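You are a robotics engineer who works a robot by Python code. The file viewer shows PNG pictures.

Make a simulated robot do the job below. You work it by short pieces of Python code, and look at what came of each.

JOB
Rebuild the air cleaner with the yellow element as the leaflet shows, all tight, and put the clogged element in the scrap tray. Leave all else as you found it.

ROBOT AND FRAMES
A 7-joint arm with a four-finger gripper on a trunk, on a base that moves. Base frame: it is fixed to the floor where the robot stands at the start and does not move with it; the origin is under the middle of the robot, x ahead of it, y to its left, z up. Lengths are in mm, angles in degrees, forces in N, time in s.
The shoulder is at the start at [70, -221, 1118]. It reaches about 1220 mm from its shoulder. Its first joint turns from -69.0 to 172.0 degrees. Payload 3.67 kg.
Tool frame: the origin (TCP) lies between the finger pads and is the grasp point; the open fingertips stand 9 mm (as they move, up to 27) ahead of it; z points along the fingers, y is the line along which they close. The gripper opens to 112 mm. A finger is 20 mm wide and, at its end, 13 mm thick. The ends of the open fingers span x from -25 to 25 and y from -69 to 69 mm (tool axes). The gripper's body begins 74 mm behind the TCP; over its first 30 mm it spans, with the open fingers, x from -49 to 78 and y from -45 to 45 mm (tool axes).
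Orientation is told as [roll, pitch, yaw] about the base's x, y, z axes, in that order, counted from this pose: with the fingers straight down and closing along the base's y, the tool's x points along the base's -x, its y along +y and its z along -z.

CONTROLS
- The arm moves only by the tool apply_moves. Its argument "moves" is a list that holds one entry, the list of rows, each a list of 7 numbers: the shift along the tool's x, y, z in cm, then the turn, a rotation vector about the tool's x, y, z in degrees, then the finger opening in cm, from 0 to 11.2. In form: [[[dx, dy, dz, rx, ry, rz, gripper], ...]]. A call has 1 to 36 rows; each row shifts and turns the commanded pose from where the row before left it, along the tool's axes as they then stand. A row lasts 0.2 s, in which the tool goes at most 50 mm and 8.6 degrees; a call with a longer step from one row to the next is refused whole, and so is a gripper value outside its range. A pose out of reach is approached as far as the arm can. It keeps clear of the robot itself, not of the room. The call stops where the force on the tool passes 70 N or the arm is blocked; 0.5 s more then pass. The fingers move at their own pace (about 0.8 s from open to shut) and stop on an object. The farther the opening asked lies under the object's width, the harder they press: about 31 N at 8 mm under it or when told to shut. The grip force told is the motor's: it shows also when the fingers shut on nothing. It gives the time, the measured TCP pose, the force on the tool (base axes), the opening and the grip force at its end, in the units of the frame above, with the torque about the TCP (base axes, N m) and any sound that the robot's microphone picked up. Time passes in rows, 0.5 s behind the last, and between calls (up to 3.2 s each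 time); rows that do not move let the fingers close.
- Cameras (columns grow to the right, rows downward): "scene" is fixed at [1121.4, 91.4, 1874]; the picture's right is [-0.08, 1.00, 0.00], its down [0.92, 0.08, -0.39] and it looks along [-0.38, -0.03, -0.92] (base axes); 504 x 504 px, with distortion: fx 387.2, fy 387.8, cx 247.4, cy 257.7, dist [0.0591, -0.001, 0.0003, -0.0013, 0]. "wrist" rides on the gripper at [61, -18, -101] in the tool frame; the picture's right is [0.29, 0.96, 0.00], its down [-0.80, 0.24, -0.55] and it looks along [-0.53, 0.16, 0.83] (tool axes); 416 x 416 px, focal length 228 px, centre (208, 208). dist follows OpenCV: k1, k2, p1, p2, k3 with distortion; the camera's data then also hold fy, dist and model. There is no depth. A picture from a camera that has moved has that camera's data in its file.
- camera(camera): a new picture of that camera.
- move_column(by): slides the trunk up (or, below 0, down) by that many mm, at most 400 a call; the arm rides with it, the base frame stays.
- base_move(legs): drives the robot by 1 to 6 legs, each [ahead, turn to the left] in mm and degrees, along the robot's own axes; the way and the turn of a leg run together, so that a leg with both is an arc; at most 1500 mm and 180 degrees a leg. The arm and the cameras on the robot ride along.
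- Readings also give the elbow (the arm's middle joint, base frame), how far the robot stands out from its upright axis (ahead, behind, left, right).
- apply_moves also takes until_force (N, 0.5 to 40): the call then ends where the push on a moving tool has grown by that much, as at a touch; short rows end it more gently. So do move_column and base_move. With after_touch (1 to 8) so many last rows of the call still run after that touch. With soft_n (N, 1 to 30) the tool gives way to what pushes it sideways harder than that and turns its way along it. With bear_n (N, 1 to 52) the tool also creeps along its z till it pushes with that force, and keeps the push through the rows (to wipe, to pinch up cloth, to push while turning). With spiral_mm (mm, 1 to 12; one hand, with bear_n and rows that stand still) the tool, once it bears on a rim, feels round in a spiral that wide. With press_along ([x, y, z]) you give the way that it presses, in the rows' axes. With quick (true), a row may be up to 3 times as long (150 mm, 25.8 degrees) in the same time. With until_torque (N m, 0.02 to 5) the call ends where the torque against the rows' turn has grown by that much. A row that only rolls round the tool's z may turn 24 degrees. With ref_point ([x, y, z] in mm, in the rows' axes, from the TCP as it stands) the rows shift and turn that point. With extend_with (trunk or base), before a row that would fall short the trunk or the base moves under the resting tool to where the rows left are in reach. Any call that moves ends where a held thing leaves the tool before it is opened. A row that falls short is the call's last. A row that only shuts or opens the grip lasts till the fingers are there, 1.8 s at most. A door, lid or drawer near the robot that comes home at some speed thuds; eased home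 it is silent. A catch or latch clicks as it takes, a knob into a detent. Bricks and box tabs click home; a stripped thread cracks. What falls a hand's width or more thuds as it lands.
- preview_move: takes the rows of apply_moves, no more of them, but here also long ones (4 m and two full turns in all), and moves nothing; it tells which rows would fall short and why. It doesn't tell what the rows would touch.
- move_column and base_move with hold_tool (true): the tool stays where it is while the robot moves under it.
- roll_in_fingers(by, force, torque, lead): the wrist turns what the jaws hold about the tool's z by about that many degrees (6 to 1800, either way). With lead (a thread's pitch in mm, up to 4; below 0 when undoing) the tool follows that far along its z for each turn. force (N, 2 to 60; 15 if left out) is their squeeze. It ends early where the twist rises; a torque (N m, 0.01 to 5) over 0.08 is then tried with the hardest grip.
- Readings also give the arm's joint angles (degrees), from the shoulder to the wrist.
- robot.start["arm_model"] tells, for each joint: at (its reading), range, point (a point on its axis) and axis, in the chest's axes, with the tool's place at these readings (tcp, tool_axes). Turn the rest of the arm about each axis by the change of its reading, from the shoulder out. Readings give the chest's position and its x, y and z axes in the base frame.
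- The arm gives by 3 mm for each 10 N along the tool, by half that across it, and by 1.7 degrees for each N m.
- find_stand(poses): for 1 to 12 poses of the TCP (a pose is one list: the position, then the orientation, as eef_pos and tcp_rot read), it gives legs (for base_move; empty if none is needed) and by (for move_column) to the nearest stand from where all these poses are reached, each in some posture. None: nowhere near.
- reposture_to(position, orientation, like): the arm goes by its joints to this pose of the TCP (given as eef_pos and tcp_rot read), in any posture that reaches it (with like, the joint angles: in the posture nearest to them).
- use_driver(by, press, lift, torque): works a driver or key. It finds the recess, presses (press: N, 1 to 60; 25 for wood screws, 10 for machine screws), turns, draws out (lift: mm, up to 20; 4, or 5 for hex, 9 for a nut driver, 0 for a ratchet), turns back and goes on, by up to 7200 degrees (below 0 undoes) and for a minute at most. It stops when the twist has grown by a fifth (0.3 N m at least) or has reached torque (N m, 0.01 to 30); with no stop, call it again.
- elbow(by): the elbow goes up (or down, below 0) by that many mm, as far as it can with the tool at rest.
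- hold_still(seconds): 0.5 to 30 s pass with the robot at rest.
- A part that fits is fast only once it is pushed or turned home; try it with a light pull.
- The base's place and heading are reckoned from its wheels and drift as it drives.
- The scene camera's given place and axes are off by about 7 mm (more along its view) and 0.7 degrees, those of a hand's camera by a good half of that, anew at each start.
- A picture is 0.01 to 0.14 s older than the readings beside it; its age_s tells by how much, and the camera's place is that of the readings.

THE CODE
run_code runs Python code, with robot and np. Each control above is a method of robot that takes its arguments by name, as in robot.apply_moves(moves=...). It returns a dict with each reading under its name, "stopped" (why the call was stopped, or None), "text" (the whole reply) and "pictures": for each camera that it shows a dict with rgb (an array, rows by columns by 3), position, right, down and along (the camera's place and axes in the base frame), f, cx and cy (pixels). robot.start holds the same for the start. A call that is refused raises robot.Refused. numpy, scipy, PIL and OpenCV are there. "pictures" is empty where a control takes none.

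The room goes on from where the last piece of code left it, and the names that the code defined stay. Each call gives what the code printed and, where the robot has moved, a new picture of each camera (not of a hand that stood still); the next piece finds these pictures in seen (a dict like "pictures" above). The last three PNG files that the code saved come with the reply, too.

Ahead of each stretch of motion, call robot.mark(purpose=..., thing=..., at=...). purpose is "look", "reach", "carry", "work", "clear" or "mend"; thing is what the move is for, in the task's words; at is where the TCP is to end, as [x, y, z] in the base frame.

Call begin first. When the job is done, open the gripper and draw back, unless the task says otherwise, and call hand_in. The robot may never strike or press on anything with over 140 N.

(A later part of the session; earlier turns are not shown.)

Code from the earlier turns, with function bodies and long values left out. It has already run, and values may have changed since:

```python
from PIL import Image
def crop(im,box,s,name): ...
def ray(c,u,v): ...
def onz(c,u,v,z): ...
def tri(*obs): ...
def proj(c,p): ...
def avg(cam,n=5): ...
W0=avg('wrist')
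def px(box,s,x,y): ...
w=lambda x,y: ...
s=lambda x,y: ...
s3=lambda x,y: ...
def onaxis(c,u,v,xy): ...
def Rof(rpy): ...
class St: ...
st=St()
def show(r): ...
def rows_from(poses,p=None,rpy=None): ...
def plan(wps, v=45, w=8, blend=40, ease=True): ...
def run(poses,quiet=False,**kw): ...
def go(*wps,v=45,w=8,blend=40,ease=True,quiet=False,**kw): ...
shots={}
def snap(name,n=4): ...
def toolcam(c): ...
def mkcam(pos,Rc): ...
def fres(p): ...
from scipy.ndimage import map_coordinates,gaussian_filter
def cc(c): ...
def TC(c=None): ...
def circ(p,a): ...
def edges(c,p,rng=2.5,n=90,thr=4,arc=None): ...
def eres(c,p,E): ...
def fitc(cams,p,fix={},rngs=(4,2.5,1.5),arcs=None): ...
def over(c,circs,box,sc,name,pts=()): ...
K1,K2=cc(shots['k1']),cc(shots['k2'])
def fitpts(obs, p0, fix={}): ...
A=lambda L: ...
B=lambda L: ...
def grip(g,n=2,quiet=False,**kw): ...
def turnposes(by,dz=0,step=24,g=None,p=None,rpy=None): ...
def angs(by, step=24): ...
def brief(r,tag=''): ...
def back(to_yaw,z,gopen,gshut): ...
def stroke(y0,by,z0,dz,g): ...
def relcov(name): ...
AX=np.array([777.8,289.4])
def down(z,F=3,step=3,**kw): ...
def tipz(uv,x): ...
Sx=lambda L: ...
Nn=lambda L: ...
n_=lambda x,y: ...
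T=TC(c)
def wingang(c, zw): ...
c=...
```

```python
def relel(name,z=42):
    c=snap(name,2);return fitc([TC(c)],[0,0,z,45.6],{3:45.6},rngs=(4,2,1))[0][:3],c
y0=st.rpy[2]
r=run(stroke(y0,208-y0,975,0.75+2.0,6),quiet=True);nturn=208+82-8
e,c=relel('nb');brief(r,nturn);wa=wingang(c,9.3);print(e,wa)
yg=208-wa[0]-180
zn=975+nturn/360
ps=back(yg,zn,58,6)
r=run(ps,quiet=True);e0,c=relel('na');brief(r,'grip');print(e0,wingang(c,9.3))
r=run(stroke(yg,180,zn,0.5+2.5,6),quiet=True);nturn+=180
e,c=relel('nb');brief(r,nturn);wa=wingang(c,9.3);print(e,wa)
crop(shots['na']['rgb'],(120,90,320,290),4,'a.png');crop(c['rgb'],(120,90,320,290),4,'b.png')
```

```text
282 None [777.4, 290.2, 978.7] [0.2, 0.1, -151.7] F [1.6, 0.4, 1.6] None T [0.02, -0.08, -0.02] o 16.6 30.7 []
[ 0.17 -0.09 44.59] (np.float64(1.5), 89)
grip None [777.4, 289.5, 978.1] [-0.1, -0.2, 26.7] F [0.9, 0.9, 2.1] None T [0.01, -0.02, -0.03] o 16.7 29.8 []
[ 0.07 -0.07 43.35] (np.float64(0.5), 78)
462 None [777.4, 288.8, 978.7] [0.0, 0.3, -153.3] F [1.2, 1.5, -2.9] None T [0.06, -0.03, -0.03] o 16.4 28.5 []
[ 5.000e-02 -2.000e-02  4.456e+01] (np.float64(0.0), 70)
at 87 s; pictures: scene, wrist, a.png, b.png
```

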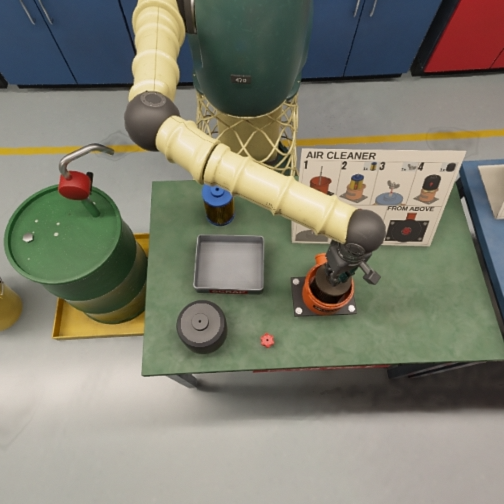

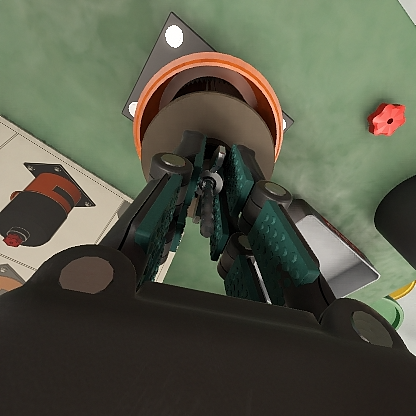

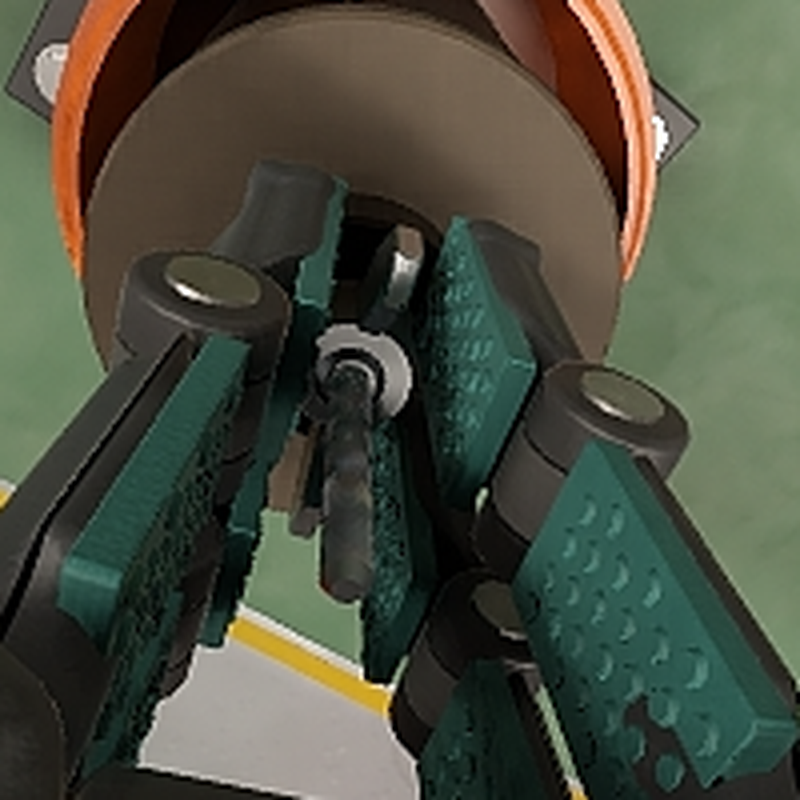

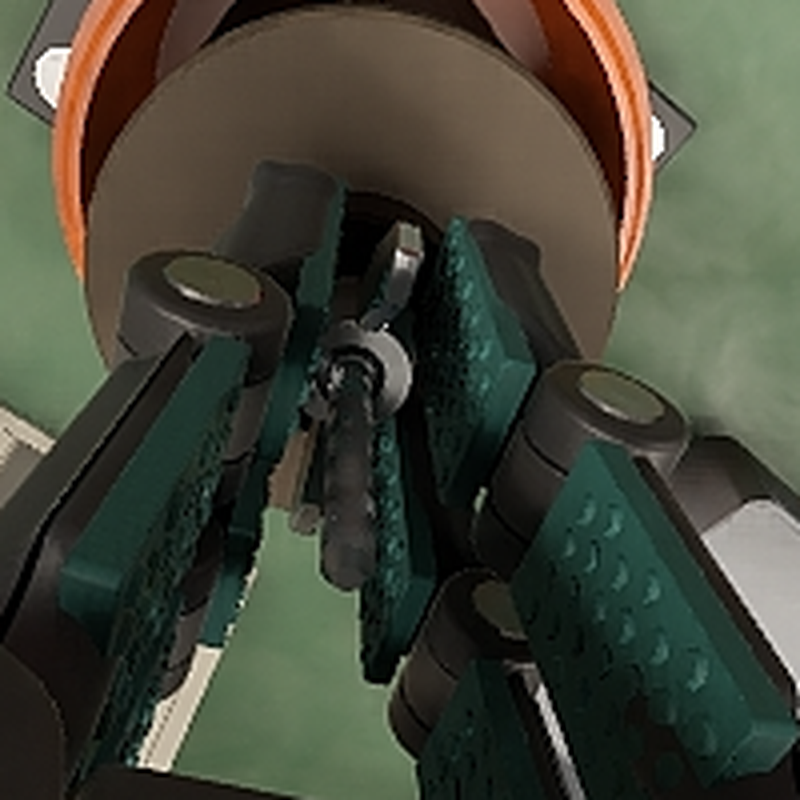

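```python
def nuth(c,z0=42,zh=17.5):
    T=TC(c);e=fitc([T],[0,0,z0,45.6],{3:45.6},rngs=(4,2,1))[0]
    h=fitc([T],[0,0,zh,9.4],{0:e[0]*.5,1:e[1]*.5,3:9.4},rngs=(2.5,1.5,1),arcs=[(-50,130)])
    return e[:3],h[0][2],h[1:],round(e[2]-h[0][2],2)
for n in ('n2','n3','n4','n5','na','nb'): print(n,nuth(shots[n]))
im=Image.new('RGB',(1200,900))
for i,n in enumerate(('n3','na','nb')):
    g=(np.clip(shots[n]['rgb']/255,0,1)**.6*255).astype(np.uint8)
    im.paste(Image.fromarray(g).crop((188,156,228,246)).resize((400,900),Image.LANCZOS),(400*i,0))
im.save('a.png')
```

```text
n2 (array([ 0.65,  0.54, 42.04]), np.float64(16.86), (0.3, 81), np.float64(25.18))
n3 (array([ 0.43, -0.06, 42.  ]), np.float64(16.23), (0.51, 61), np.float64(25.77))
n4 (array([ 0.23, -0.15, 42.33]), np.float64(16.84), (0.54, 66), np.float64(25.49))
n5 (array([ 0.28, -0.22, 42.77]), np.float64(16.4), (0.4, 53), np.float64(26.37))
na (array([ 0.07, -0.07, 43.35]), np.float64(15.66), (0.47, 51), np.float64(27.69))
nb (array([ 5.000e-02, -2.000e-02,  4.456e+01]), np.float64(16.51), (0.51, 56), np.float64(28.05))
at 87 s; pictures: a.png
```

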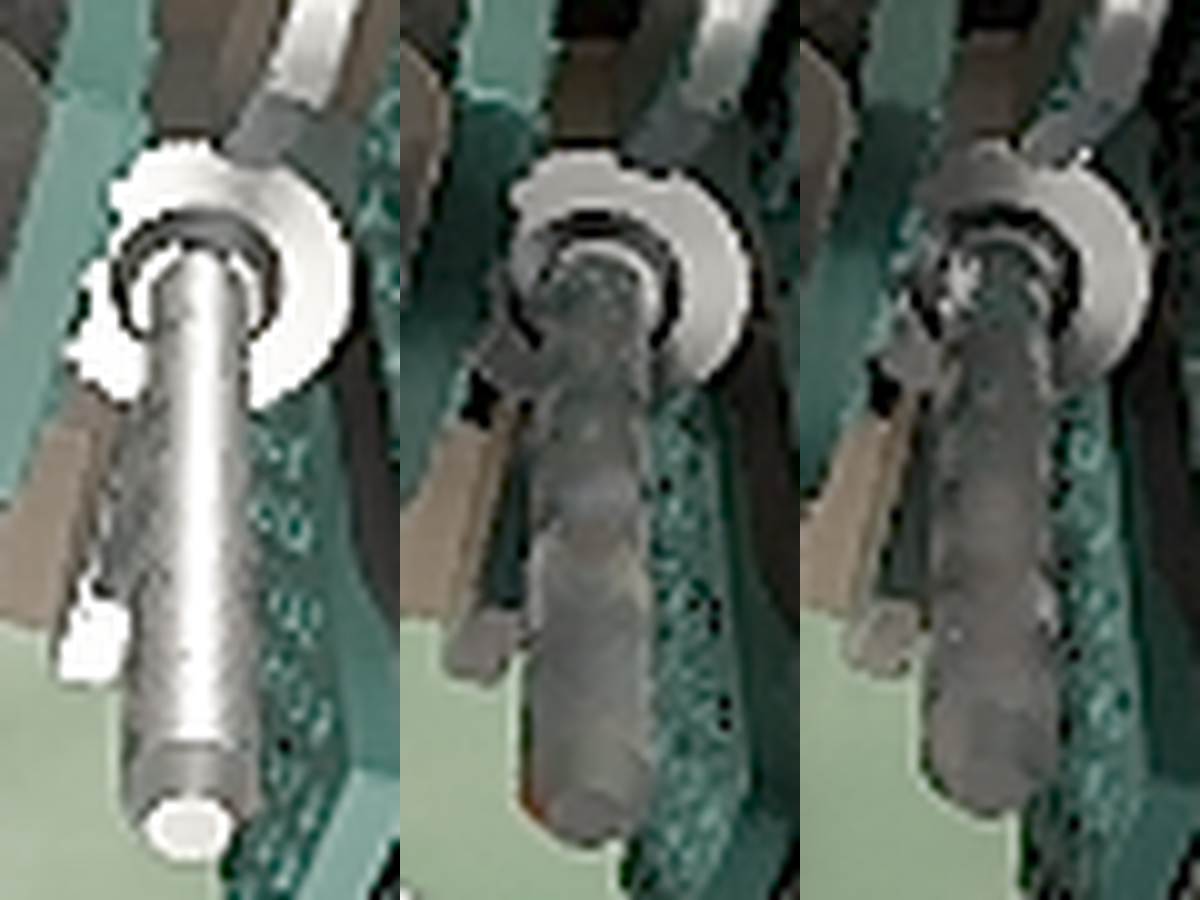

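```python
for i in range(8):
    zn=974.3+nturn/360*1.3
    r=run(back(yg,zn,58,6),quiet=True);a=nuth(snap('na',2),zn-932.5,16);brief(r,'grip')
    if r['stopped'] or not 15<r['opening']<19: break
    r=run(stroke(yg,180,zn,0.65+2.6,6),quiet=True);nturn+=180
    b=nuth(snap('nb',2),zn-931,16);brief(r,nturn);print('   ',a,b)
    if r['stopped'] or b[3]-a[3]>2 or (r['wrist_force'][2]>-.8 and b[0][2]-a[0][2]>2.2): break
crop(shots['na']['rgb'],(120,90,320,290),4,'a.png');crop(shots['nb']['rgb'],(120,90,320,290),4,'b.png')
```

```text
grip None [776.7, 290.1, 976.2] [0.2, -0.1, 26.3] F [0.1, 2.0, 1.6] None T [0.04, -0.02, 0.0] o 17.1 30.8 []
642 None [776.1, 289.5, 977.4] [-0.1, 0.0, -153.6] F [-0.4, 2.2, -2.7] None T [0.03, -0.02, 0.01] o 16.6 29.6 []
    (array([ 0.14, -0.07, 42.03]), np.float64(13.43), (0.27, 50), np.float64(28.6)) (array([ 1.100e-01, -2.000e-02,  4.452e+01]), np.float64(15.07), (0.42, 58), np.float64(29.45))
grip None [777.6, 290.0, 976.4] [0.1, 0.0, 26.3] F [-0.6, 0.7, 1.5] None T [0.02, 0.01, -0.03] o 17.2 30.9 []
822 None [776.9, 289.7, 978.6] [0.1, -0.3, -153.3] F [0.4, -2.4, -4.1] None T [0.01, -0.01, -0.02] o 16.7 30.7 []
    (array([ 0.34, -0.12, 42.55]), np.float64(13.9), (0.37, 47), np.float64(28.65)) (array([ 2.400e-01, -4.000e-02,  4.458e+01]), np.float64(14.31), (0.29, 55), np.float64(30.27))
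grip None [776.5, 289.4, 978.8] [0.0, -0.1, 26.4] F [0.4, 1.9, 2.1] None T [0.04, -0.05, -0.01] o 17.2 30.8 []
1002 None [778.1, 290.1, 980.6] [-0.2, 0.4, -153.5] F [3.0, 5.2, -1.9] None T [0.07, -0.03, -0.07] o 16.9 30.8 []
    (array([ 0.11, -0.18, 45.12]), np.float64(14.18), (0.31, 52), np.float64(30.94)) (array([-0.07, -0.09, 45.99]), np.float64(15.71), (0.4, 56), np.float64(30.28))
grip None [777.7, 289.9, 979.9] [0.1, -0.1, 26.4] F [0.6, 0.7, 1.0] None T [0.02, -0.02, -0.03] o 17.2 31.6 []
1182 None [776.4, 289.2, 981.2] [-0.1, 0.1, -153.5] F [0.1, 0.5, -0.6] None T [-0.02, 0.0, 0.02] o 17.2 31.0 []
    (array([ 0.43, -0.08, 44.49]), np.float64(13.85), (0.42, 41), np.float64(30.64)) (array([ 0.17, -0.58, 47.3 ]), np.float64(14.34), (0.23, 67), np.float64(32.96))
at 111 s; pictures: scene, wrist, a.png, b.png
```

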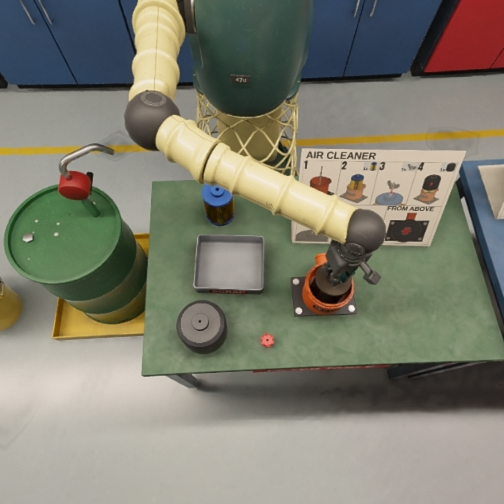

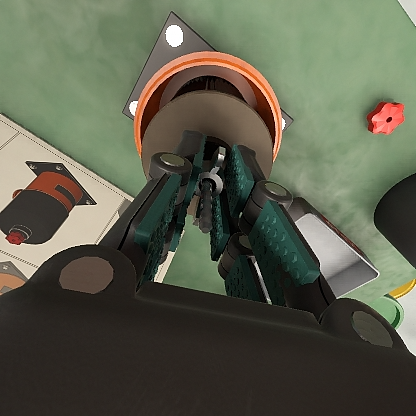

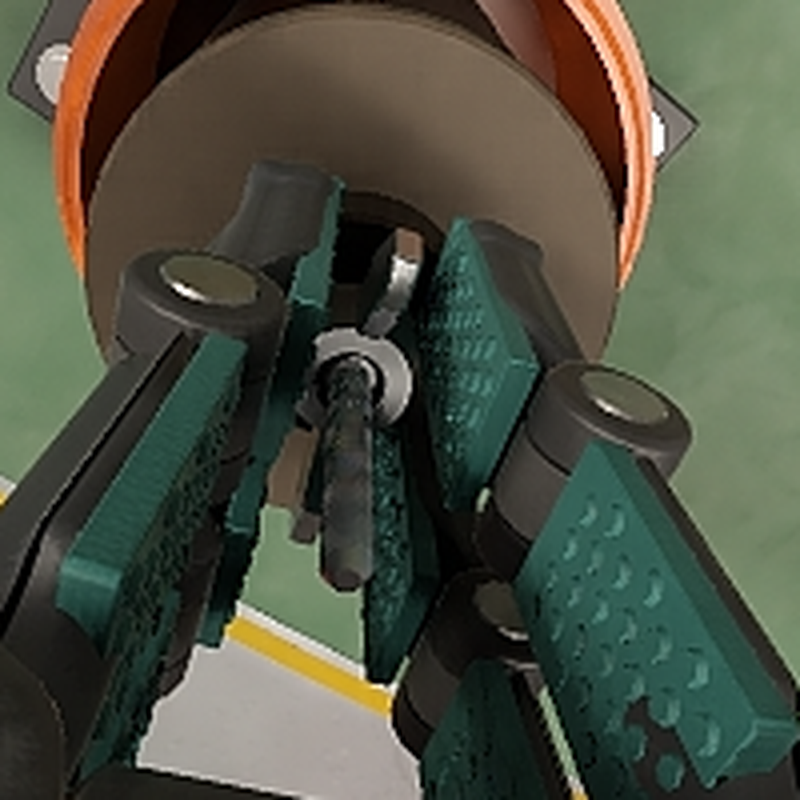

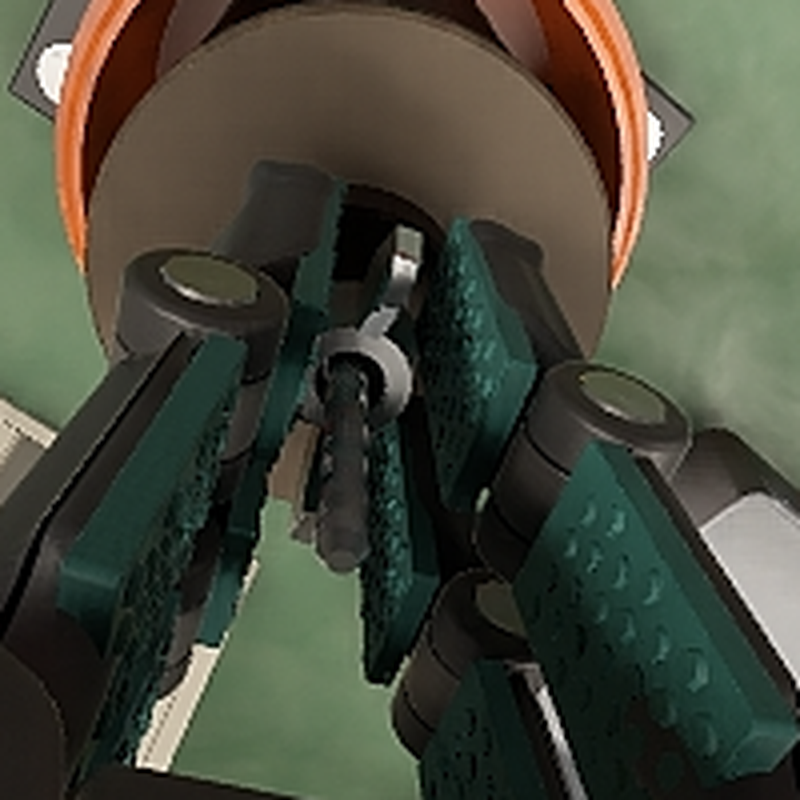

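```python
WN=np.array([858,149.]);WNyaw=150
robot.mark(purpose='carry',thing='wing nut',at=[*WN,805])
r=down(st.p[2]+8,4,step=4);b=nuth(snap('nb',2),55,14.5);print(b)
if not r['stopped'] and b[1]<16.5 and r['opening']>16.7:
    r=go([*AX,1075,0,0,yg+178,6],[*WN,1030,0,0,175,6],[*WN,818,0,0,WNyaw,6],blend=[22,60],v=40)
    r=down(796,3);WNz=st.p[2]
c=snap('n6');crop(c['rgb'],(120,90,320,290),4,'a.png')
```

```text
{'stopped': None, 'time': 111.8, 'eef_pos': [776.4, 289.5, 990.2], 'tcp_rot': [-0.2, 0.1, -153.6], 'wrist_force': [0.4, -0.1, 0.0], 'ft_torque': [0.01, 0.0, 0.02], 'opening': 17.2, 'grasp_force': 31.1, 'joint angles': [103.3, -4.2, 80.7, 66.7, -73.7, -85.9, -137.2]}
    ["joints allow a turn about the tool's z of: [330.0, -30.0]"]
(array([ 0.88,  0.11, 55.28]), np.float64(13.02), (0.43, 43), np.float64(42.26))
{'stopped': None, 'time': 114.9, 'eef_pos': [857.8, 147.5, 818.3], 'tcp_rot': [0.3, 0.1, 150.0], 'wrist_force': [0.1, -0.5, -1.2], 'ft_torque': [0.02, 0.03, 0.02], 'opening': 17.2, 'grasp_force': 30.2, 'joint angles': [96.0, 4.9, 69.6, 67.1, -76.5, -74.4, -90.8]}
    ["joints allow a turn about the tool's z of: [290.0, -80.0]"]
{'stopped': "stopped in row 6: the force on the tool changed by as much as was asked; the commanded pose now lies on the row's line, as far along as the tool got", 'time': 116.6, 'eef_pos': [858.5, 148.4, 807.2], 'tcp_rot': [0.3, 0.1, 150.0], 'wrist_force': [0.2, -0.9, 0.3], 'ft_torque': [0.0, 0.01, -0.02], 'opening': 17.2, 'grasp_force': 30.6, 'joint angles': [95.0, 4.8, 69.8, 66.7, -77.3, -74.2, -90.7]}
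    ["joints allow a turn about the tool's z of: [290.0, -80.0]", "stopped in row 6: the force on the tool changed by as much as was asked; the commanded pose now lies on the row's line, as far along as the tool got"]
at 117 s; pictures: scene, wrist, a.png
```

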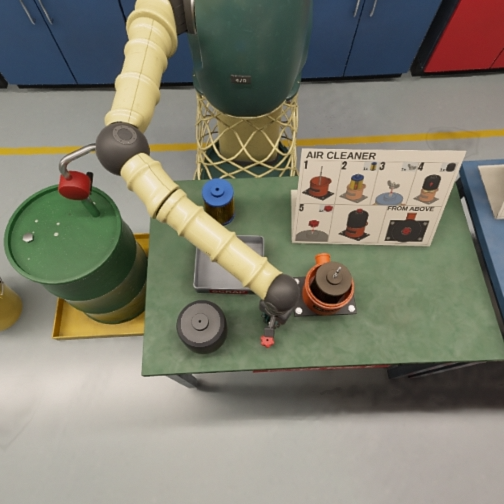

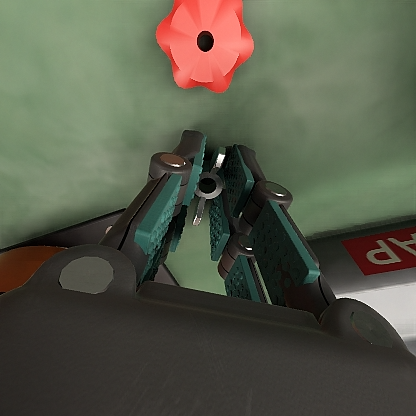

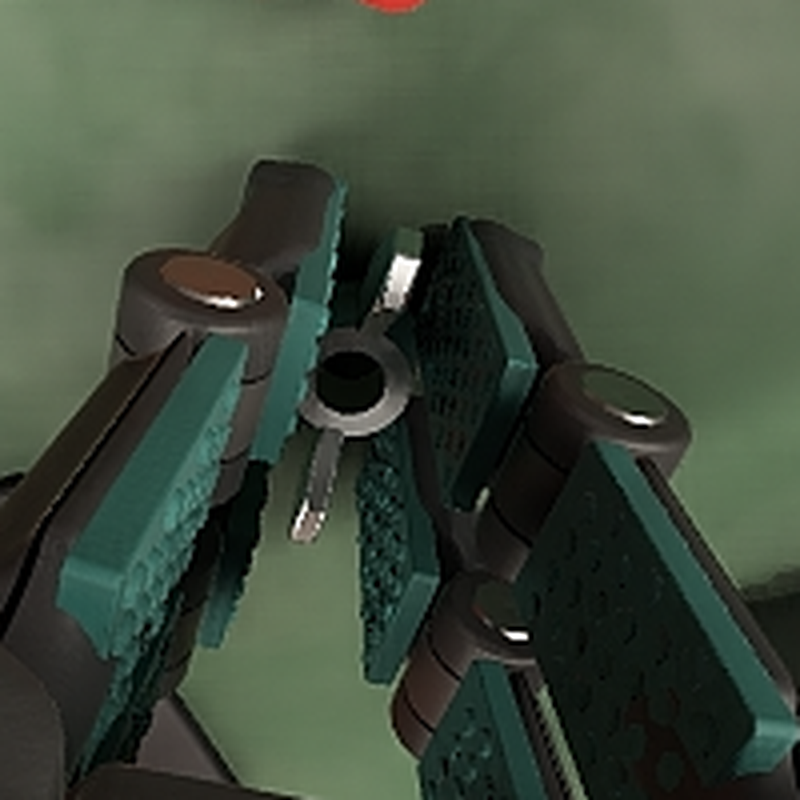

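```python
robot.mark(purpose='clear',thing='wing nut',at=[*WN,850])
r=grip(32,1,quiet=True);snap('n7')
robot.mark(purpose='reach',thing='clogged element',at=[*AX,961])
r=go([*WN,860,0,0,WNyaw,34],[*WN,1050,0,0,115,54],[*AX,1078,0,0,76,54],[*AX,961.3,0,0,60,54],blend=[10,70,25],v=40)
c=snap('e1');print(fitc([TC(c)],[0,0,28,45.6],{3:45.6},rngs=(4,2,1)))
crop(shots['n7']['rgb'],(120,90,320,290),4,'a.png');crop(c['rgb'],(90,50,330,290),4,'b.png')
```

```text
{'stopped': None, 'time': 120.8, 'eef_pos': [776.2, 289.5, 960.2], 'tcp_rot': [-0.2, -0.1, 60.0], 'wrist_force': [-0.5, 0.9, 1.0], 'ft_torque': [0.0, 0.05, 0.01], 'opening': 54.7, 'grasp_force': 0.0, 'joint angles': [110.0, -6.7, 67.0, 67.2, -61.3, -76.0, 6.2]}
    ["joints allow a turn about the tool's z of: [180.0, -180.0]"]
(array([-0.5 , -0.64, 27.83, 45.6 ]), 0.29, 55)
at 121 s; pictures: scene, wrist, a.png, b.png
```

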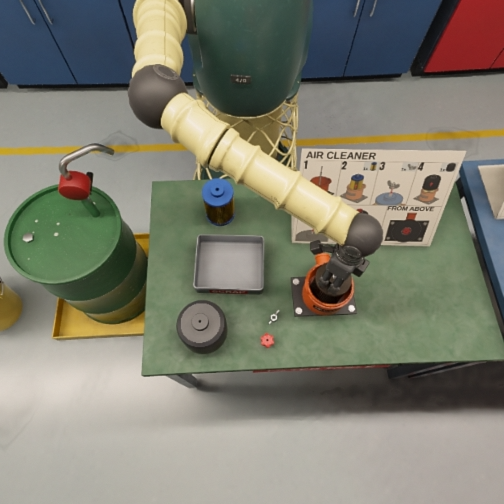

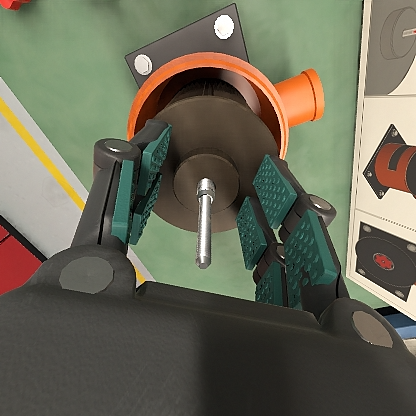

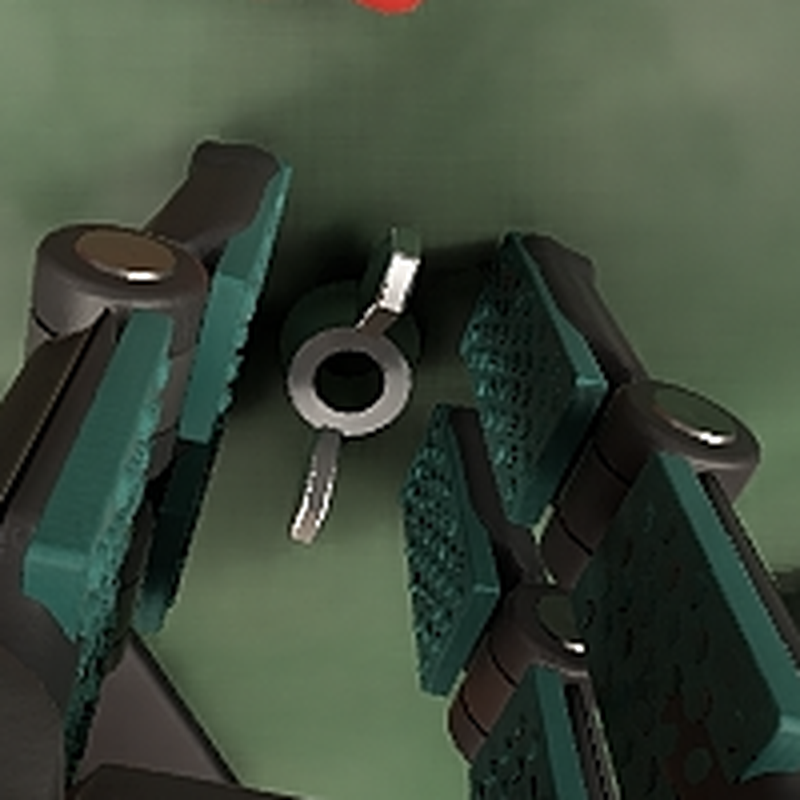

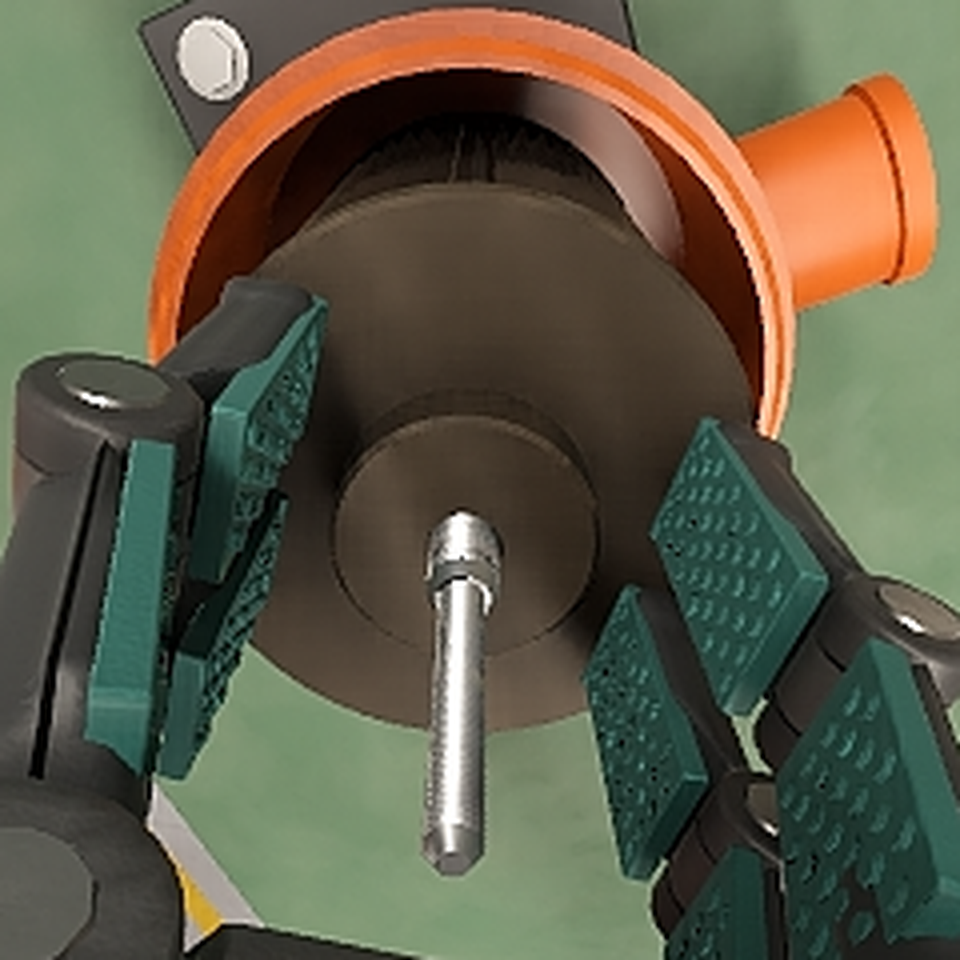

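```python
W0c=cc(W0);wc=lambda x,y:(W0c,*px((256,10),5,x,y))
print(tri(wc(505,965),(K1,*px((0,0),2.5,424,239))))
AX=np.array([778.3,289.4])
r=run([np.r_[AX,961.3,0,0,60,26]]);c=snap('e2');print(fitc([TC(c)],[0,0,28,45.6],{3:45.6},rngs=(4,2,1)))
TR=np.array([710,8.])
robot.mark(purpose='carry',thing='clogged element',at=[*TR,942])
ps=[np.r_[AX,z,0,0,60,26] for z in (963,967,974,985,1002,1028,1060,1095,1130,1162,1185,1197)]
print(robot.preview_move(moves=[rows_from(ps)])['text'])
r=run(ps)
c=snap('e3');print(fitc([TC(c)],[0,0,28,45.6],{3:45.6},rngs=(4,2,1)))
crop(c['rgb'],(90,20,330,260),4,'a.png');S3=avg('scene');crop(S3['rgb'],(270,190,430,330),7,'b.png')
```

```text
(array([787.1, 108.1, 830.5]), [0.4, 0.4])
{'stopped': None, 'time': 121.3, 'eef_pos': [778.0, 288.5, 964.1], 'tcp_rot': [-0.2, -0.1, 60.0], 'wrist_force': [1.9, -0.2, 2.9], 'ft_torque': [0.01, -0.03, 0.0], 'opening': 37.7, 'grasp_force': 30.9, 'joint angles': [110.0, -6.7, 67.0, 67.1, -61.2, -76.2, 6.1]}
    ["joints allow a turn about the tool's z of: [180.0, -180.0]"]
(array([ 0.21, -0.08, 29.38, 45.6 ]), 0.3, 56)
every row is in reach
{'stopped': None, 'time': 124.2, 'eef_pos': [778.4, 289.7, 1197.5], 'tcp_rot': [0.0, 0.0, 60.1], 'wrist_force': [0.2, 0.0, -2.1], 'ft_torque': [-0.02, 0.06, 0.0], 'opening': 37.7, 'grasp_force': 30.8, 'joint angles': [121.3, -8.7, 74.1, 54.5, -53.3, -92.6, -0.5]}
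    ["joints allow a turn about the tool's z of: [180.0, -170.0]"]
(array([2.000e-02, 1.000e-02, 2.924e+01, 4.560e+01]), 0.25, 64)
at 124 s; pictures: scene, wrist, a.png, b.png
```

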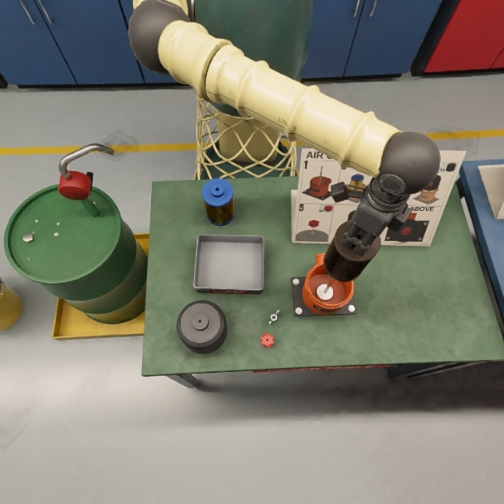

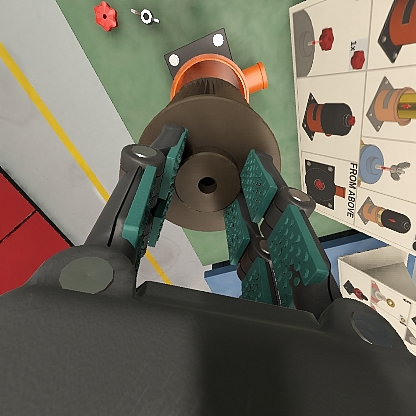

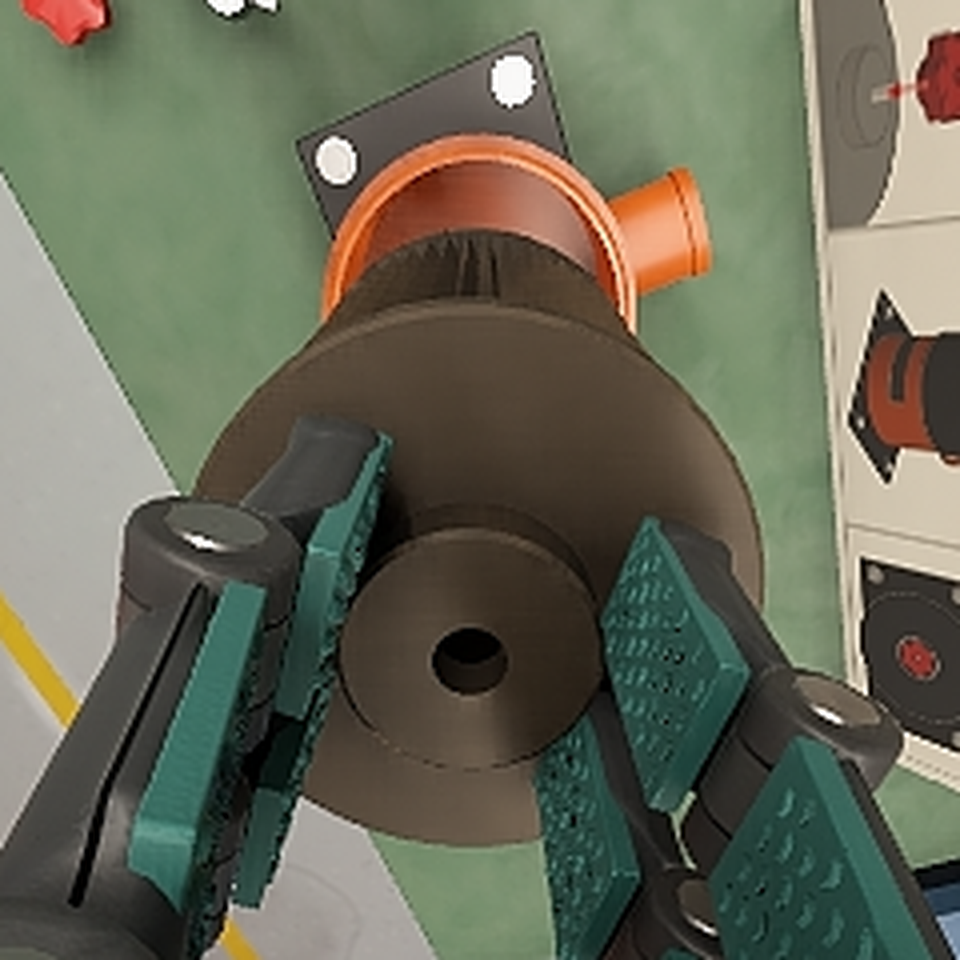

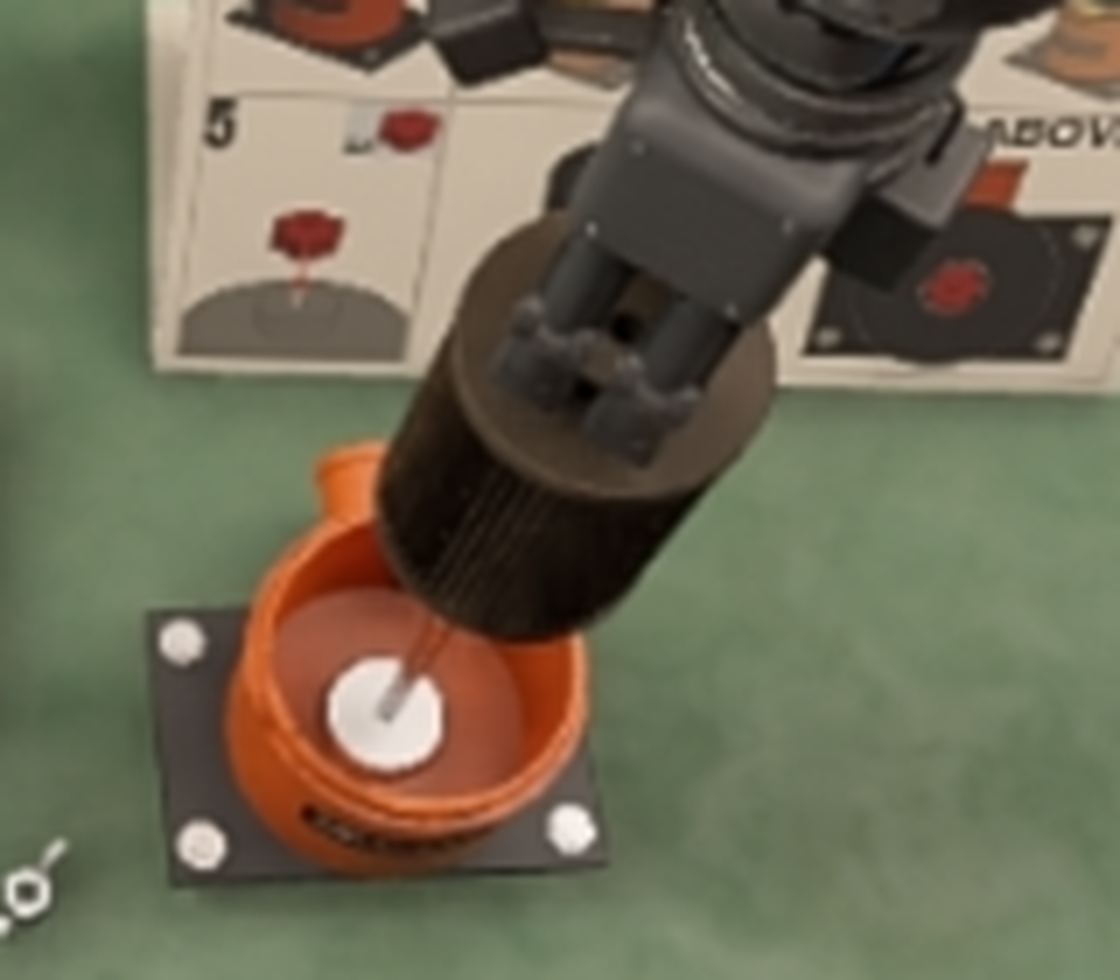

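```python
Sx=lambda L:(S3,[px((270,190),7,*q) for q in L])
p1,e=fitpts([Sx([(458,340),(490,425),(560,475),(630,492),(720,460),(775,370)])],[768,282,1170,45.6],{3:45.6});print(p1,e)
p1,e=fitpts([Sx([(458,340),(490,425),(560,475),(630,492),(720,460),(775,370)])],[768,282,1170,45.6],{0:769,1:282});print(p1,e)
p2,e=fitpts([Sx([(377,510),(400,575),(450,622),(520,643),(590,622)])],[768,282,1040,45],{0:769,1:282});print(p2,e)
Lel=p1[2]-p2[2];bottom=1197-29.3-Lel;print(Lel,bottom)
TR=np.array([712,9.])
if bottom>1022:
    r=go([760,200,1200,0,0,52,26],[*TR,1120,0,0,25,26],[*TR,779+29.3+Lel+22,0,0,22,26],blend=[40,70],v=40)
    r=down(915,4);ELz=st.p[2]
    c=snap('e4');print(fitc([TC(c)],[0,0,28,45.6],{3:45.6},rngs=(4,2,1)))
```

```text
[ 762.07  286.95 1156.26   45.6 ] [-0.4  0.4 -0.1  0.6 -0.9  0.4]
[ 769.    282.   1172.36   45.19] [-1.5  0.   0.1  1.1 -0.3  0.5]
[ 769.    282.   1040.15   43.56] [-0.7 -0.9  0.   1.1  0.4]
132.2099999999998 1035.4900000000002
{'stopped': None, 'time': 127.5, 'eef_pos': [710.8, 8.2, 961.5], 'tcp_rot': [-0.1, 0.0, 22.3], 'wrist_force': [0.2, 0.5, -3.2], 'ft_torque': [-0.01, 0.0, -0.01], 'opening': 37.7, 'grasp_force': 30.5, 'joint angles': [121.4, 21.9, 57.1, 102.4, -63.7, -66.7, 44.1]}
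    ["joints allow a turn about the tool's z of: [170.0, -220.0]"]
{'stopped': "stopped in row 10: the force on the tool changed by as much as was asked; the commanded pose now lies on the row's line, as far along as the tool got", 'time': 129.9, 'eef_pos': [710.9, 8.5, 941.3], 'tcp_rot': [-0.1, -0.1, 22.3], 'wrist_force': [-0.1, -0.1, -0.9], 'ft_torque': [0.0, 0.01, -0.02], 'opening': 37.7, 'grasp_force': 30.5, 'joint angles': [120.2, 21.7, 56.3, 102.6, -65.0, -65.3, 44.6]}
    ["joints allow a turn about the tool's z of: [170.0, -220.0]", "stopped in row 10: the force on the tool changed by as much as was asked; the commanded pose now lies on the row's line, as far along as the tool got"]
(array([-3.000e-02, -3.000e-02,  2.911e+01,  4.560e+01]), 0.29, 67)
at 130 s; pictures: scene, wrist
```

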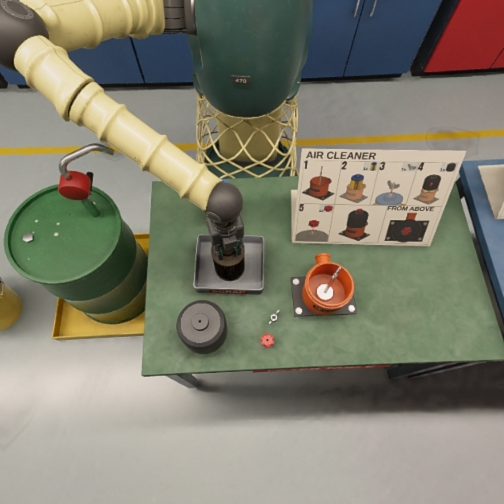

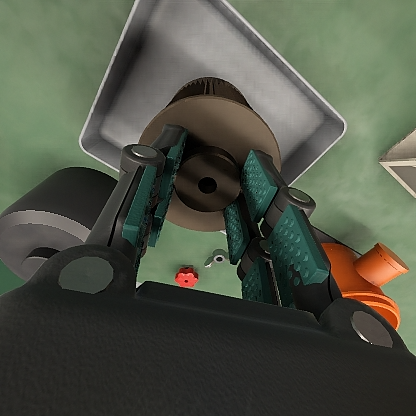

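```python
print(st.last['elbow'])
q=fitpts([(W0c,[px((256,10),5,*a) for a in [(607,340),(640,235),(720,135),(640,425),(710,449),(780,430)]])],[530,-44,909.5,45.6],{2:909.5});print(q)
q2=fitpts([(W0c,[px((256,10),5,*a) for a in [(607,340),(640,235),(720,135),(640,425),(710,449),(780,430)]])],[530,-44,909.5,45.6],{3:45.6});print(q2)
YE=q[0][:2]
robot.mark(purpose='clear',thing='clogged element',at=[*TR,980])
r=grip(58,1,quiet=True)
robot.mark(purpose='reach',thing='yellow element',at=[*YE,938])
r=go([*TR,995,0,0,22,60],[*YE,1000,0,0,22,60],[*YE,968,0,0,22,58],blend=[25,20],v=40);print(r['elbow'])
c=snap('y1');T=TC(c);crop(c['rgb'],(110,50,310,250),5,'a.png')
y=fitc([T],[0,0,58.5,45.6],{3:45.6},rngs=(8,5,3,1.5,1));print(y);over(T,[y[0]],(110,50,310,250),5,'a.png')
```

```text
[506.9, -385.9, 1354.3]
(array([529.86, -41.15, 909.5 ,  46.18]), array([ 0.2, -0.3,  0.2, -0.1,  0.3, -0.2]))
(array([530.82, -44.81, 914.53,  45.6 ]), array([ 0.2, -0.3,  0.2, -0.1,  0.3, -0.2]))
{'stopped': None, 'time': 132.6, 'eef_pos': [528.0, -40.8, 966.6], 'tcp_rot': [0.0, 0.0, 22.2], 'wrist_force': [0.3, 0.0, 0.4], 'ft_torque': [0.0, -0.02, 0.02], 'opening': 57.8, 'grasp_force': 0.0, 'joint angles': [130.6, 30.6, 55.3, 128.9, -67.6, -61.6, 59.7]}
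    ["joints allow a turn about the tool's z of: [180.0, -240.0]"]
[438.0, -458.6, 1402.9]
(array([-5.89, -2.44, 61.66, 45.6 ]), 0.32, 33)
at 133 s; pictures: scene, wrist, a.png
```

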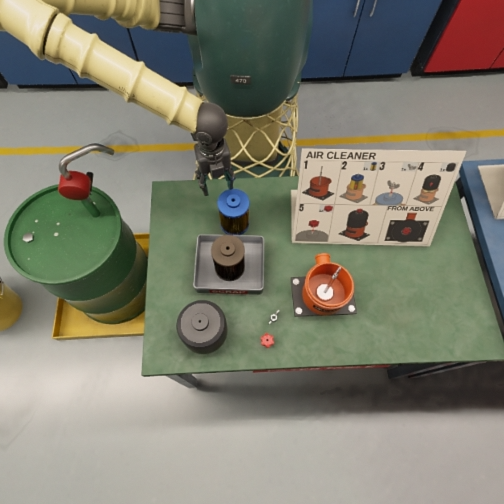

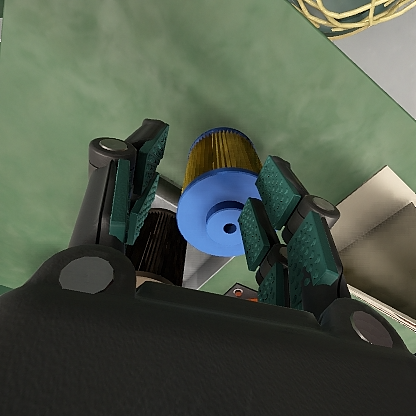

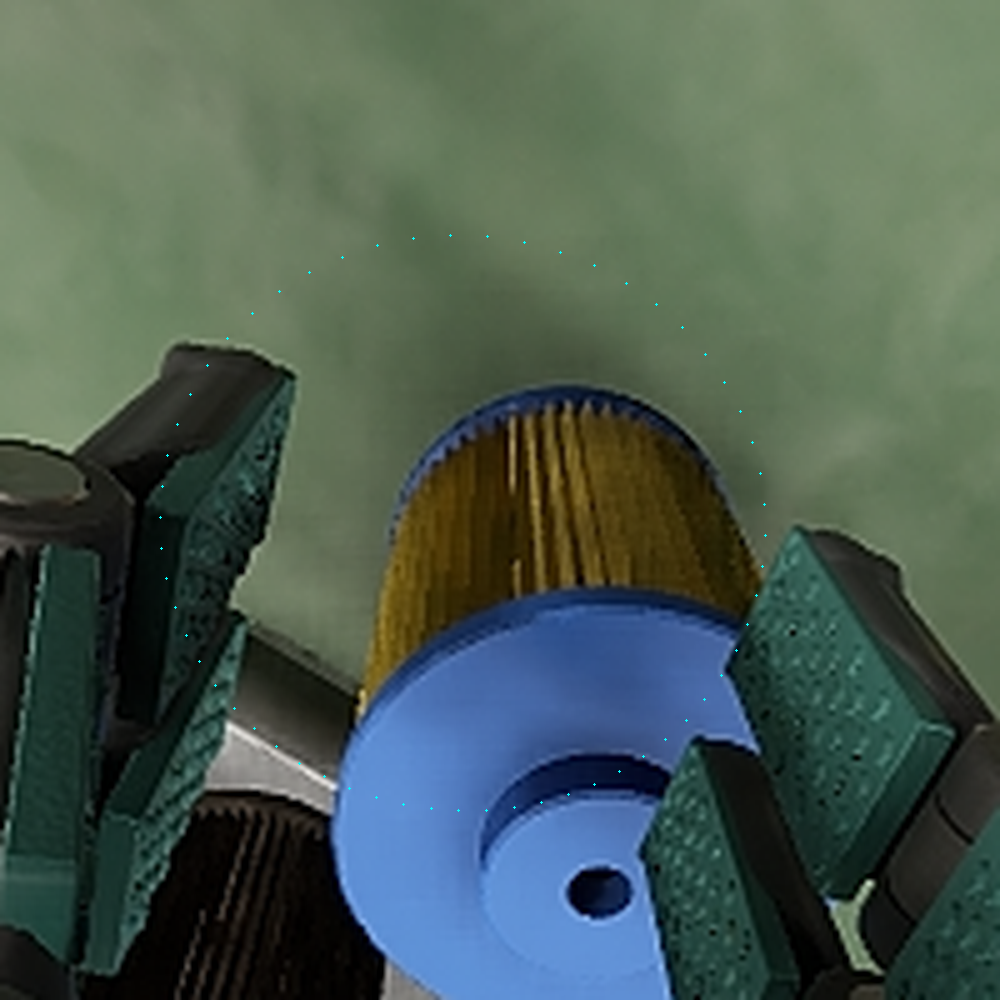

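```python
c=snap('y2');T=TC(c);Y2=cc(c)
print('change',np.abs(c['rgb']-shots['y1']['rgb'])[120:260,170:260].mean())
pp=[px((110,50),5,*a) for a in [(600,607),(450,655),(365,740),(337,840),(380,960),(720,627)]]
q=fitpts([(T,pp)],[-50,30,58,45.6],{3:45.6});print(q)
y=fitc([T],q[0],{3:45.6},rngs=(1.5,1));print(y)
print('boss',fitpts([(T,[px((110,50),5,*a) for a in [(600,792),(520,822),(483,890),(520,955),(600,977)]])],[-50,30,46,19.8],{2:y[0][2]-11.5}))
print('hole',onz(T,*px((110,50),5,599,893),y[0][2]-11.5))
print('base',fitpts([(T,[px((110,50),5,*a) for a in [(565,385),(480,405),(410,475),(392,535),(660,408),(720,480)]])],[-50,30,190,45.6],{2:967-776.5-3}))
print(Y2['tcp'],Y2['tcp']+Y2['R']@y[0][:3])
over(T,[y[0]],(130,100,310,280),5,'a.png')
S4=avg('scene');d=np.abs(S4['rgb']-S3['rgb']).max(2);Image.fromarray(np.clip(d*4,0,255).astype(np.uint8)).resize((1008,1008)).save('b.png')
```

```text
change 1.9253108465608466
(array([-45.66,  34.26,  52.72,  45.6 ]), array([ 0.4,  0.2, -0.1, -0.4,  0.2, -0.4]))
(array([-45.6 ,  34.37,  53.67,  45.6 ]), 0.35, 43)
boss (array([-44.93,  32.51,  42.17,  19.  ]), array([ 0.1, -0.1,  0.1,  0. , -0. ]))
hole [-45.61465317  32.37646984  42.17      ]
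base (array([-47.53,  34.14, 187.5 ,  45.67]), array([-0.4,  0.2,  0.1, -0.1,  0.3, -0.1]))
[530.31603376 -42.70172147 967.21305694] [559.59020195   6.33961098 913.55584318]
at 133 s; pictures: a.png, b.png
```

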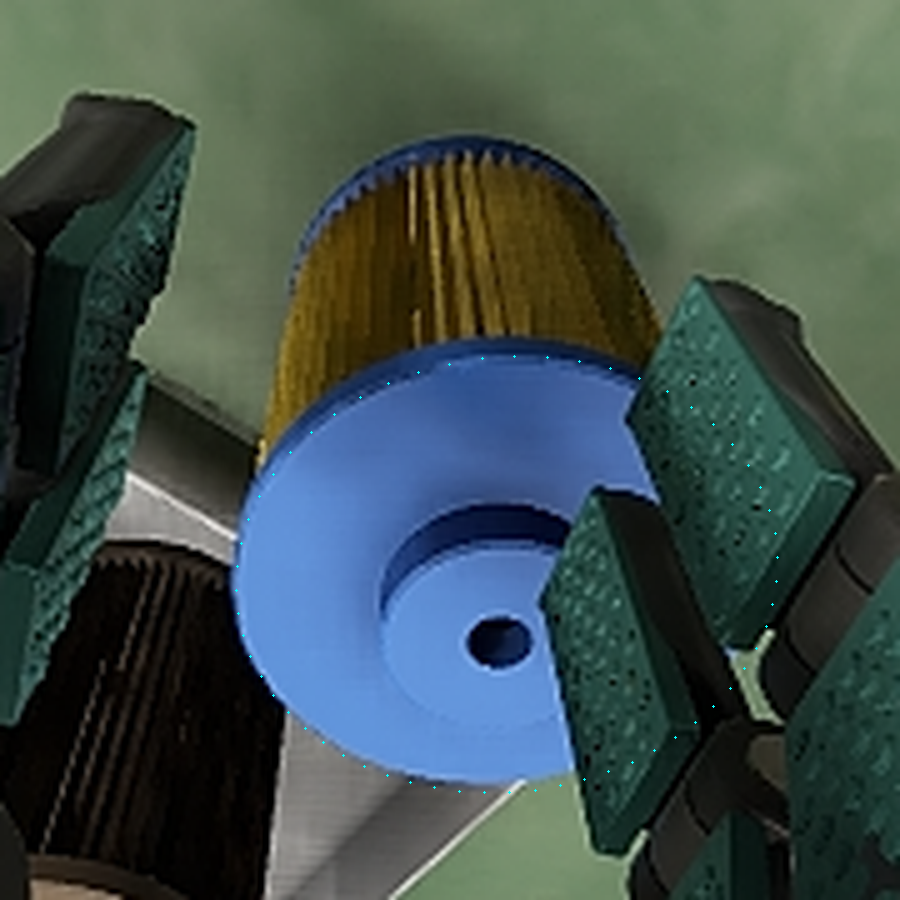

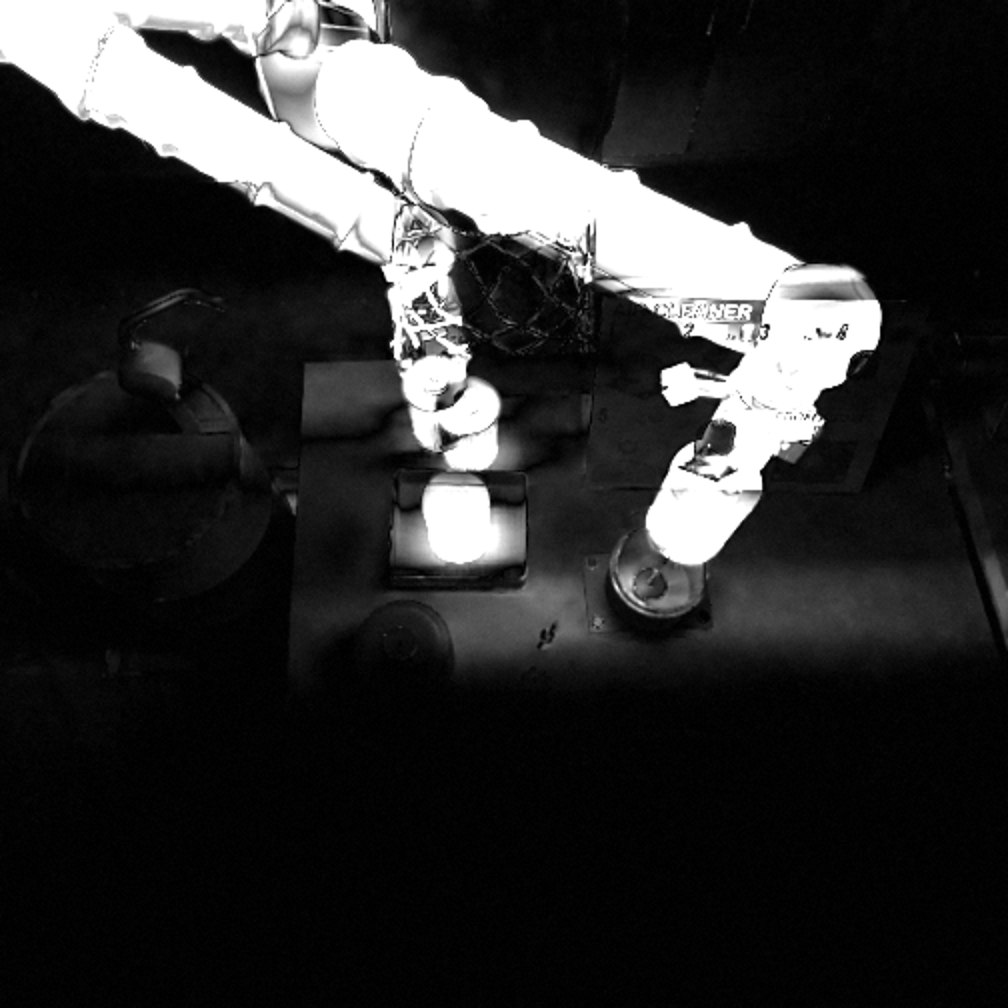

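```python
YE=np.array([561.3,8.0])
robot.mark(purpose='reach',thing='yellow element',at=[*YE,938])
r=go([*YE,966,0,0,22,58],[*YE,950,0,0,22,58],blend=12,v=30)
c=snap('y3');T=TC(c)
y=fitc([T],[0,0,40.5,45.6],{3:45.6},rngs=(5,3,1.5,1));print(y)
h=fitc([T],[*y[0][:2],y[0][2]-11.5,5.3],{2:y[0][2]-11.5},rngs=(3,1.5,1));print(h)
over(T,[y[0],h[0]],(110,60,310,260),5,'a.png')
```

```text
{'stopped': None, 'time': 134.1, 'eef_pos': [559.8, 8.0, 950.7], 'tcp_rot': [0.0, 0.1, 22.2], 'wrist_force': [0.5, 0.3, 0.2], 'ft_torque': [-0.03, 0.01, -0.01], 'opening': 57.8, 'grasp_force': 0.0, 'joint angles': [127.0, 24.3, 56.5, 122.7, -67.3, -60.4, 60.0]}
    ["joints allow a turn about the tool's z of: [170.0, -240.0]"]
(array([-0.3 ,  0.33, 41.51, 45.6 ]), 0.25, 63)
(array([-0.91,  0.63, 30.01,  5.49]), 0.15, 90)
at 134 s; pictures: scene, wrist, a.png
```

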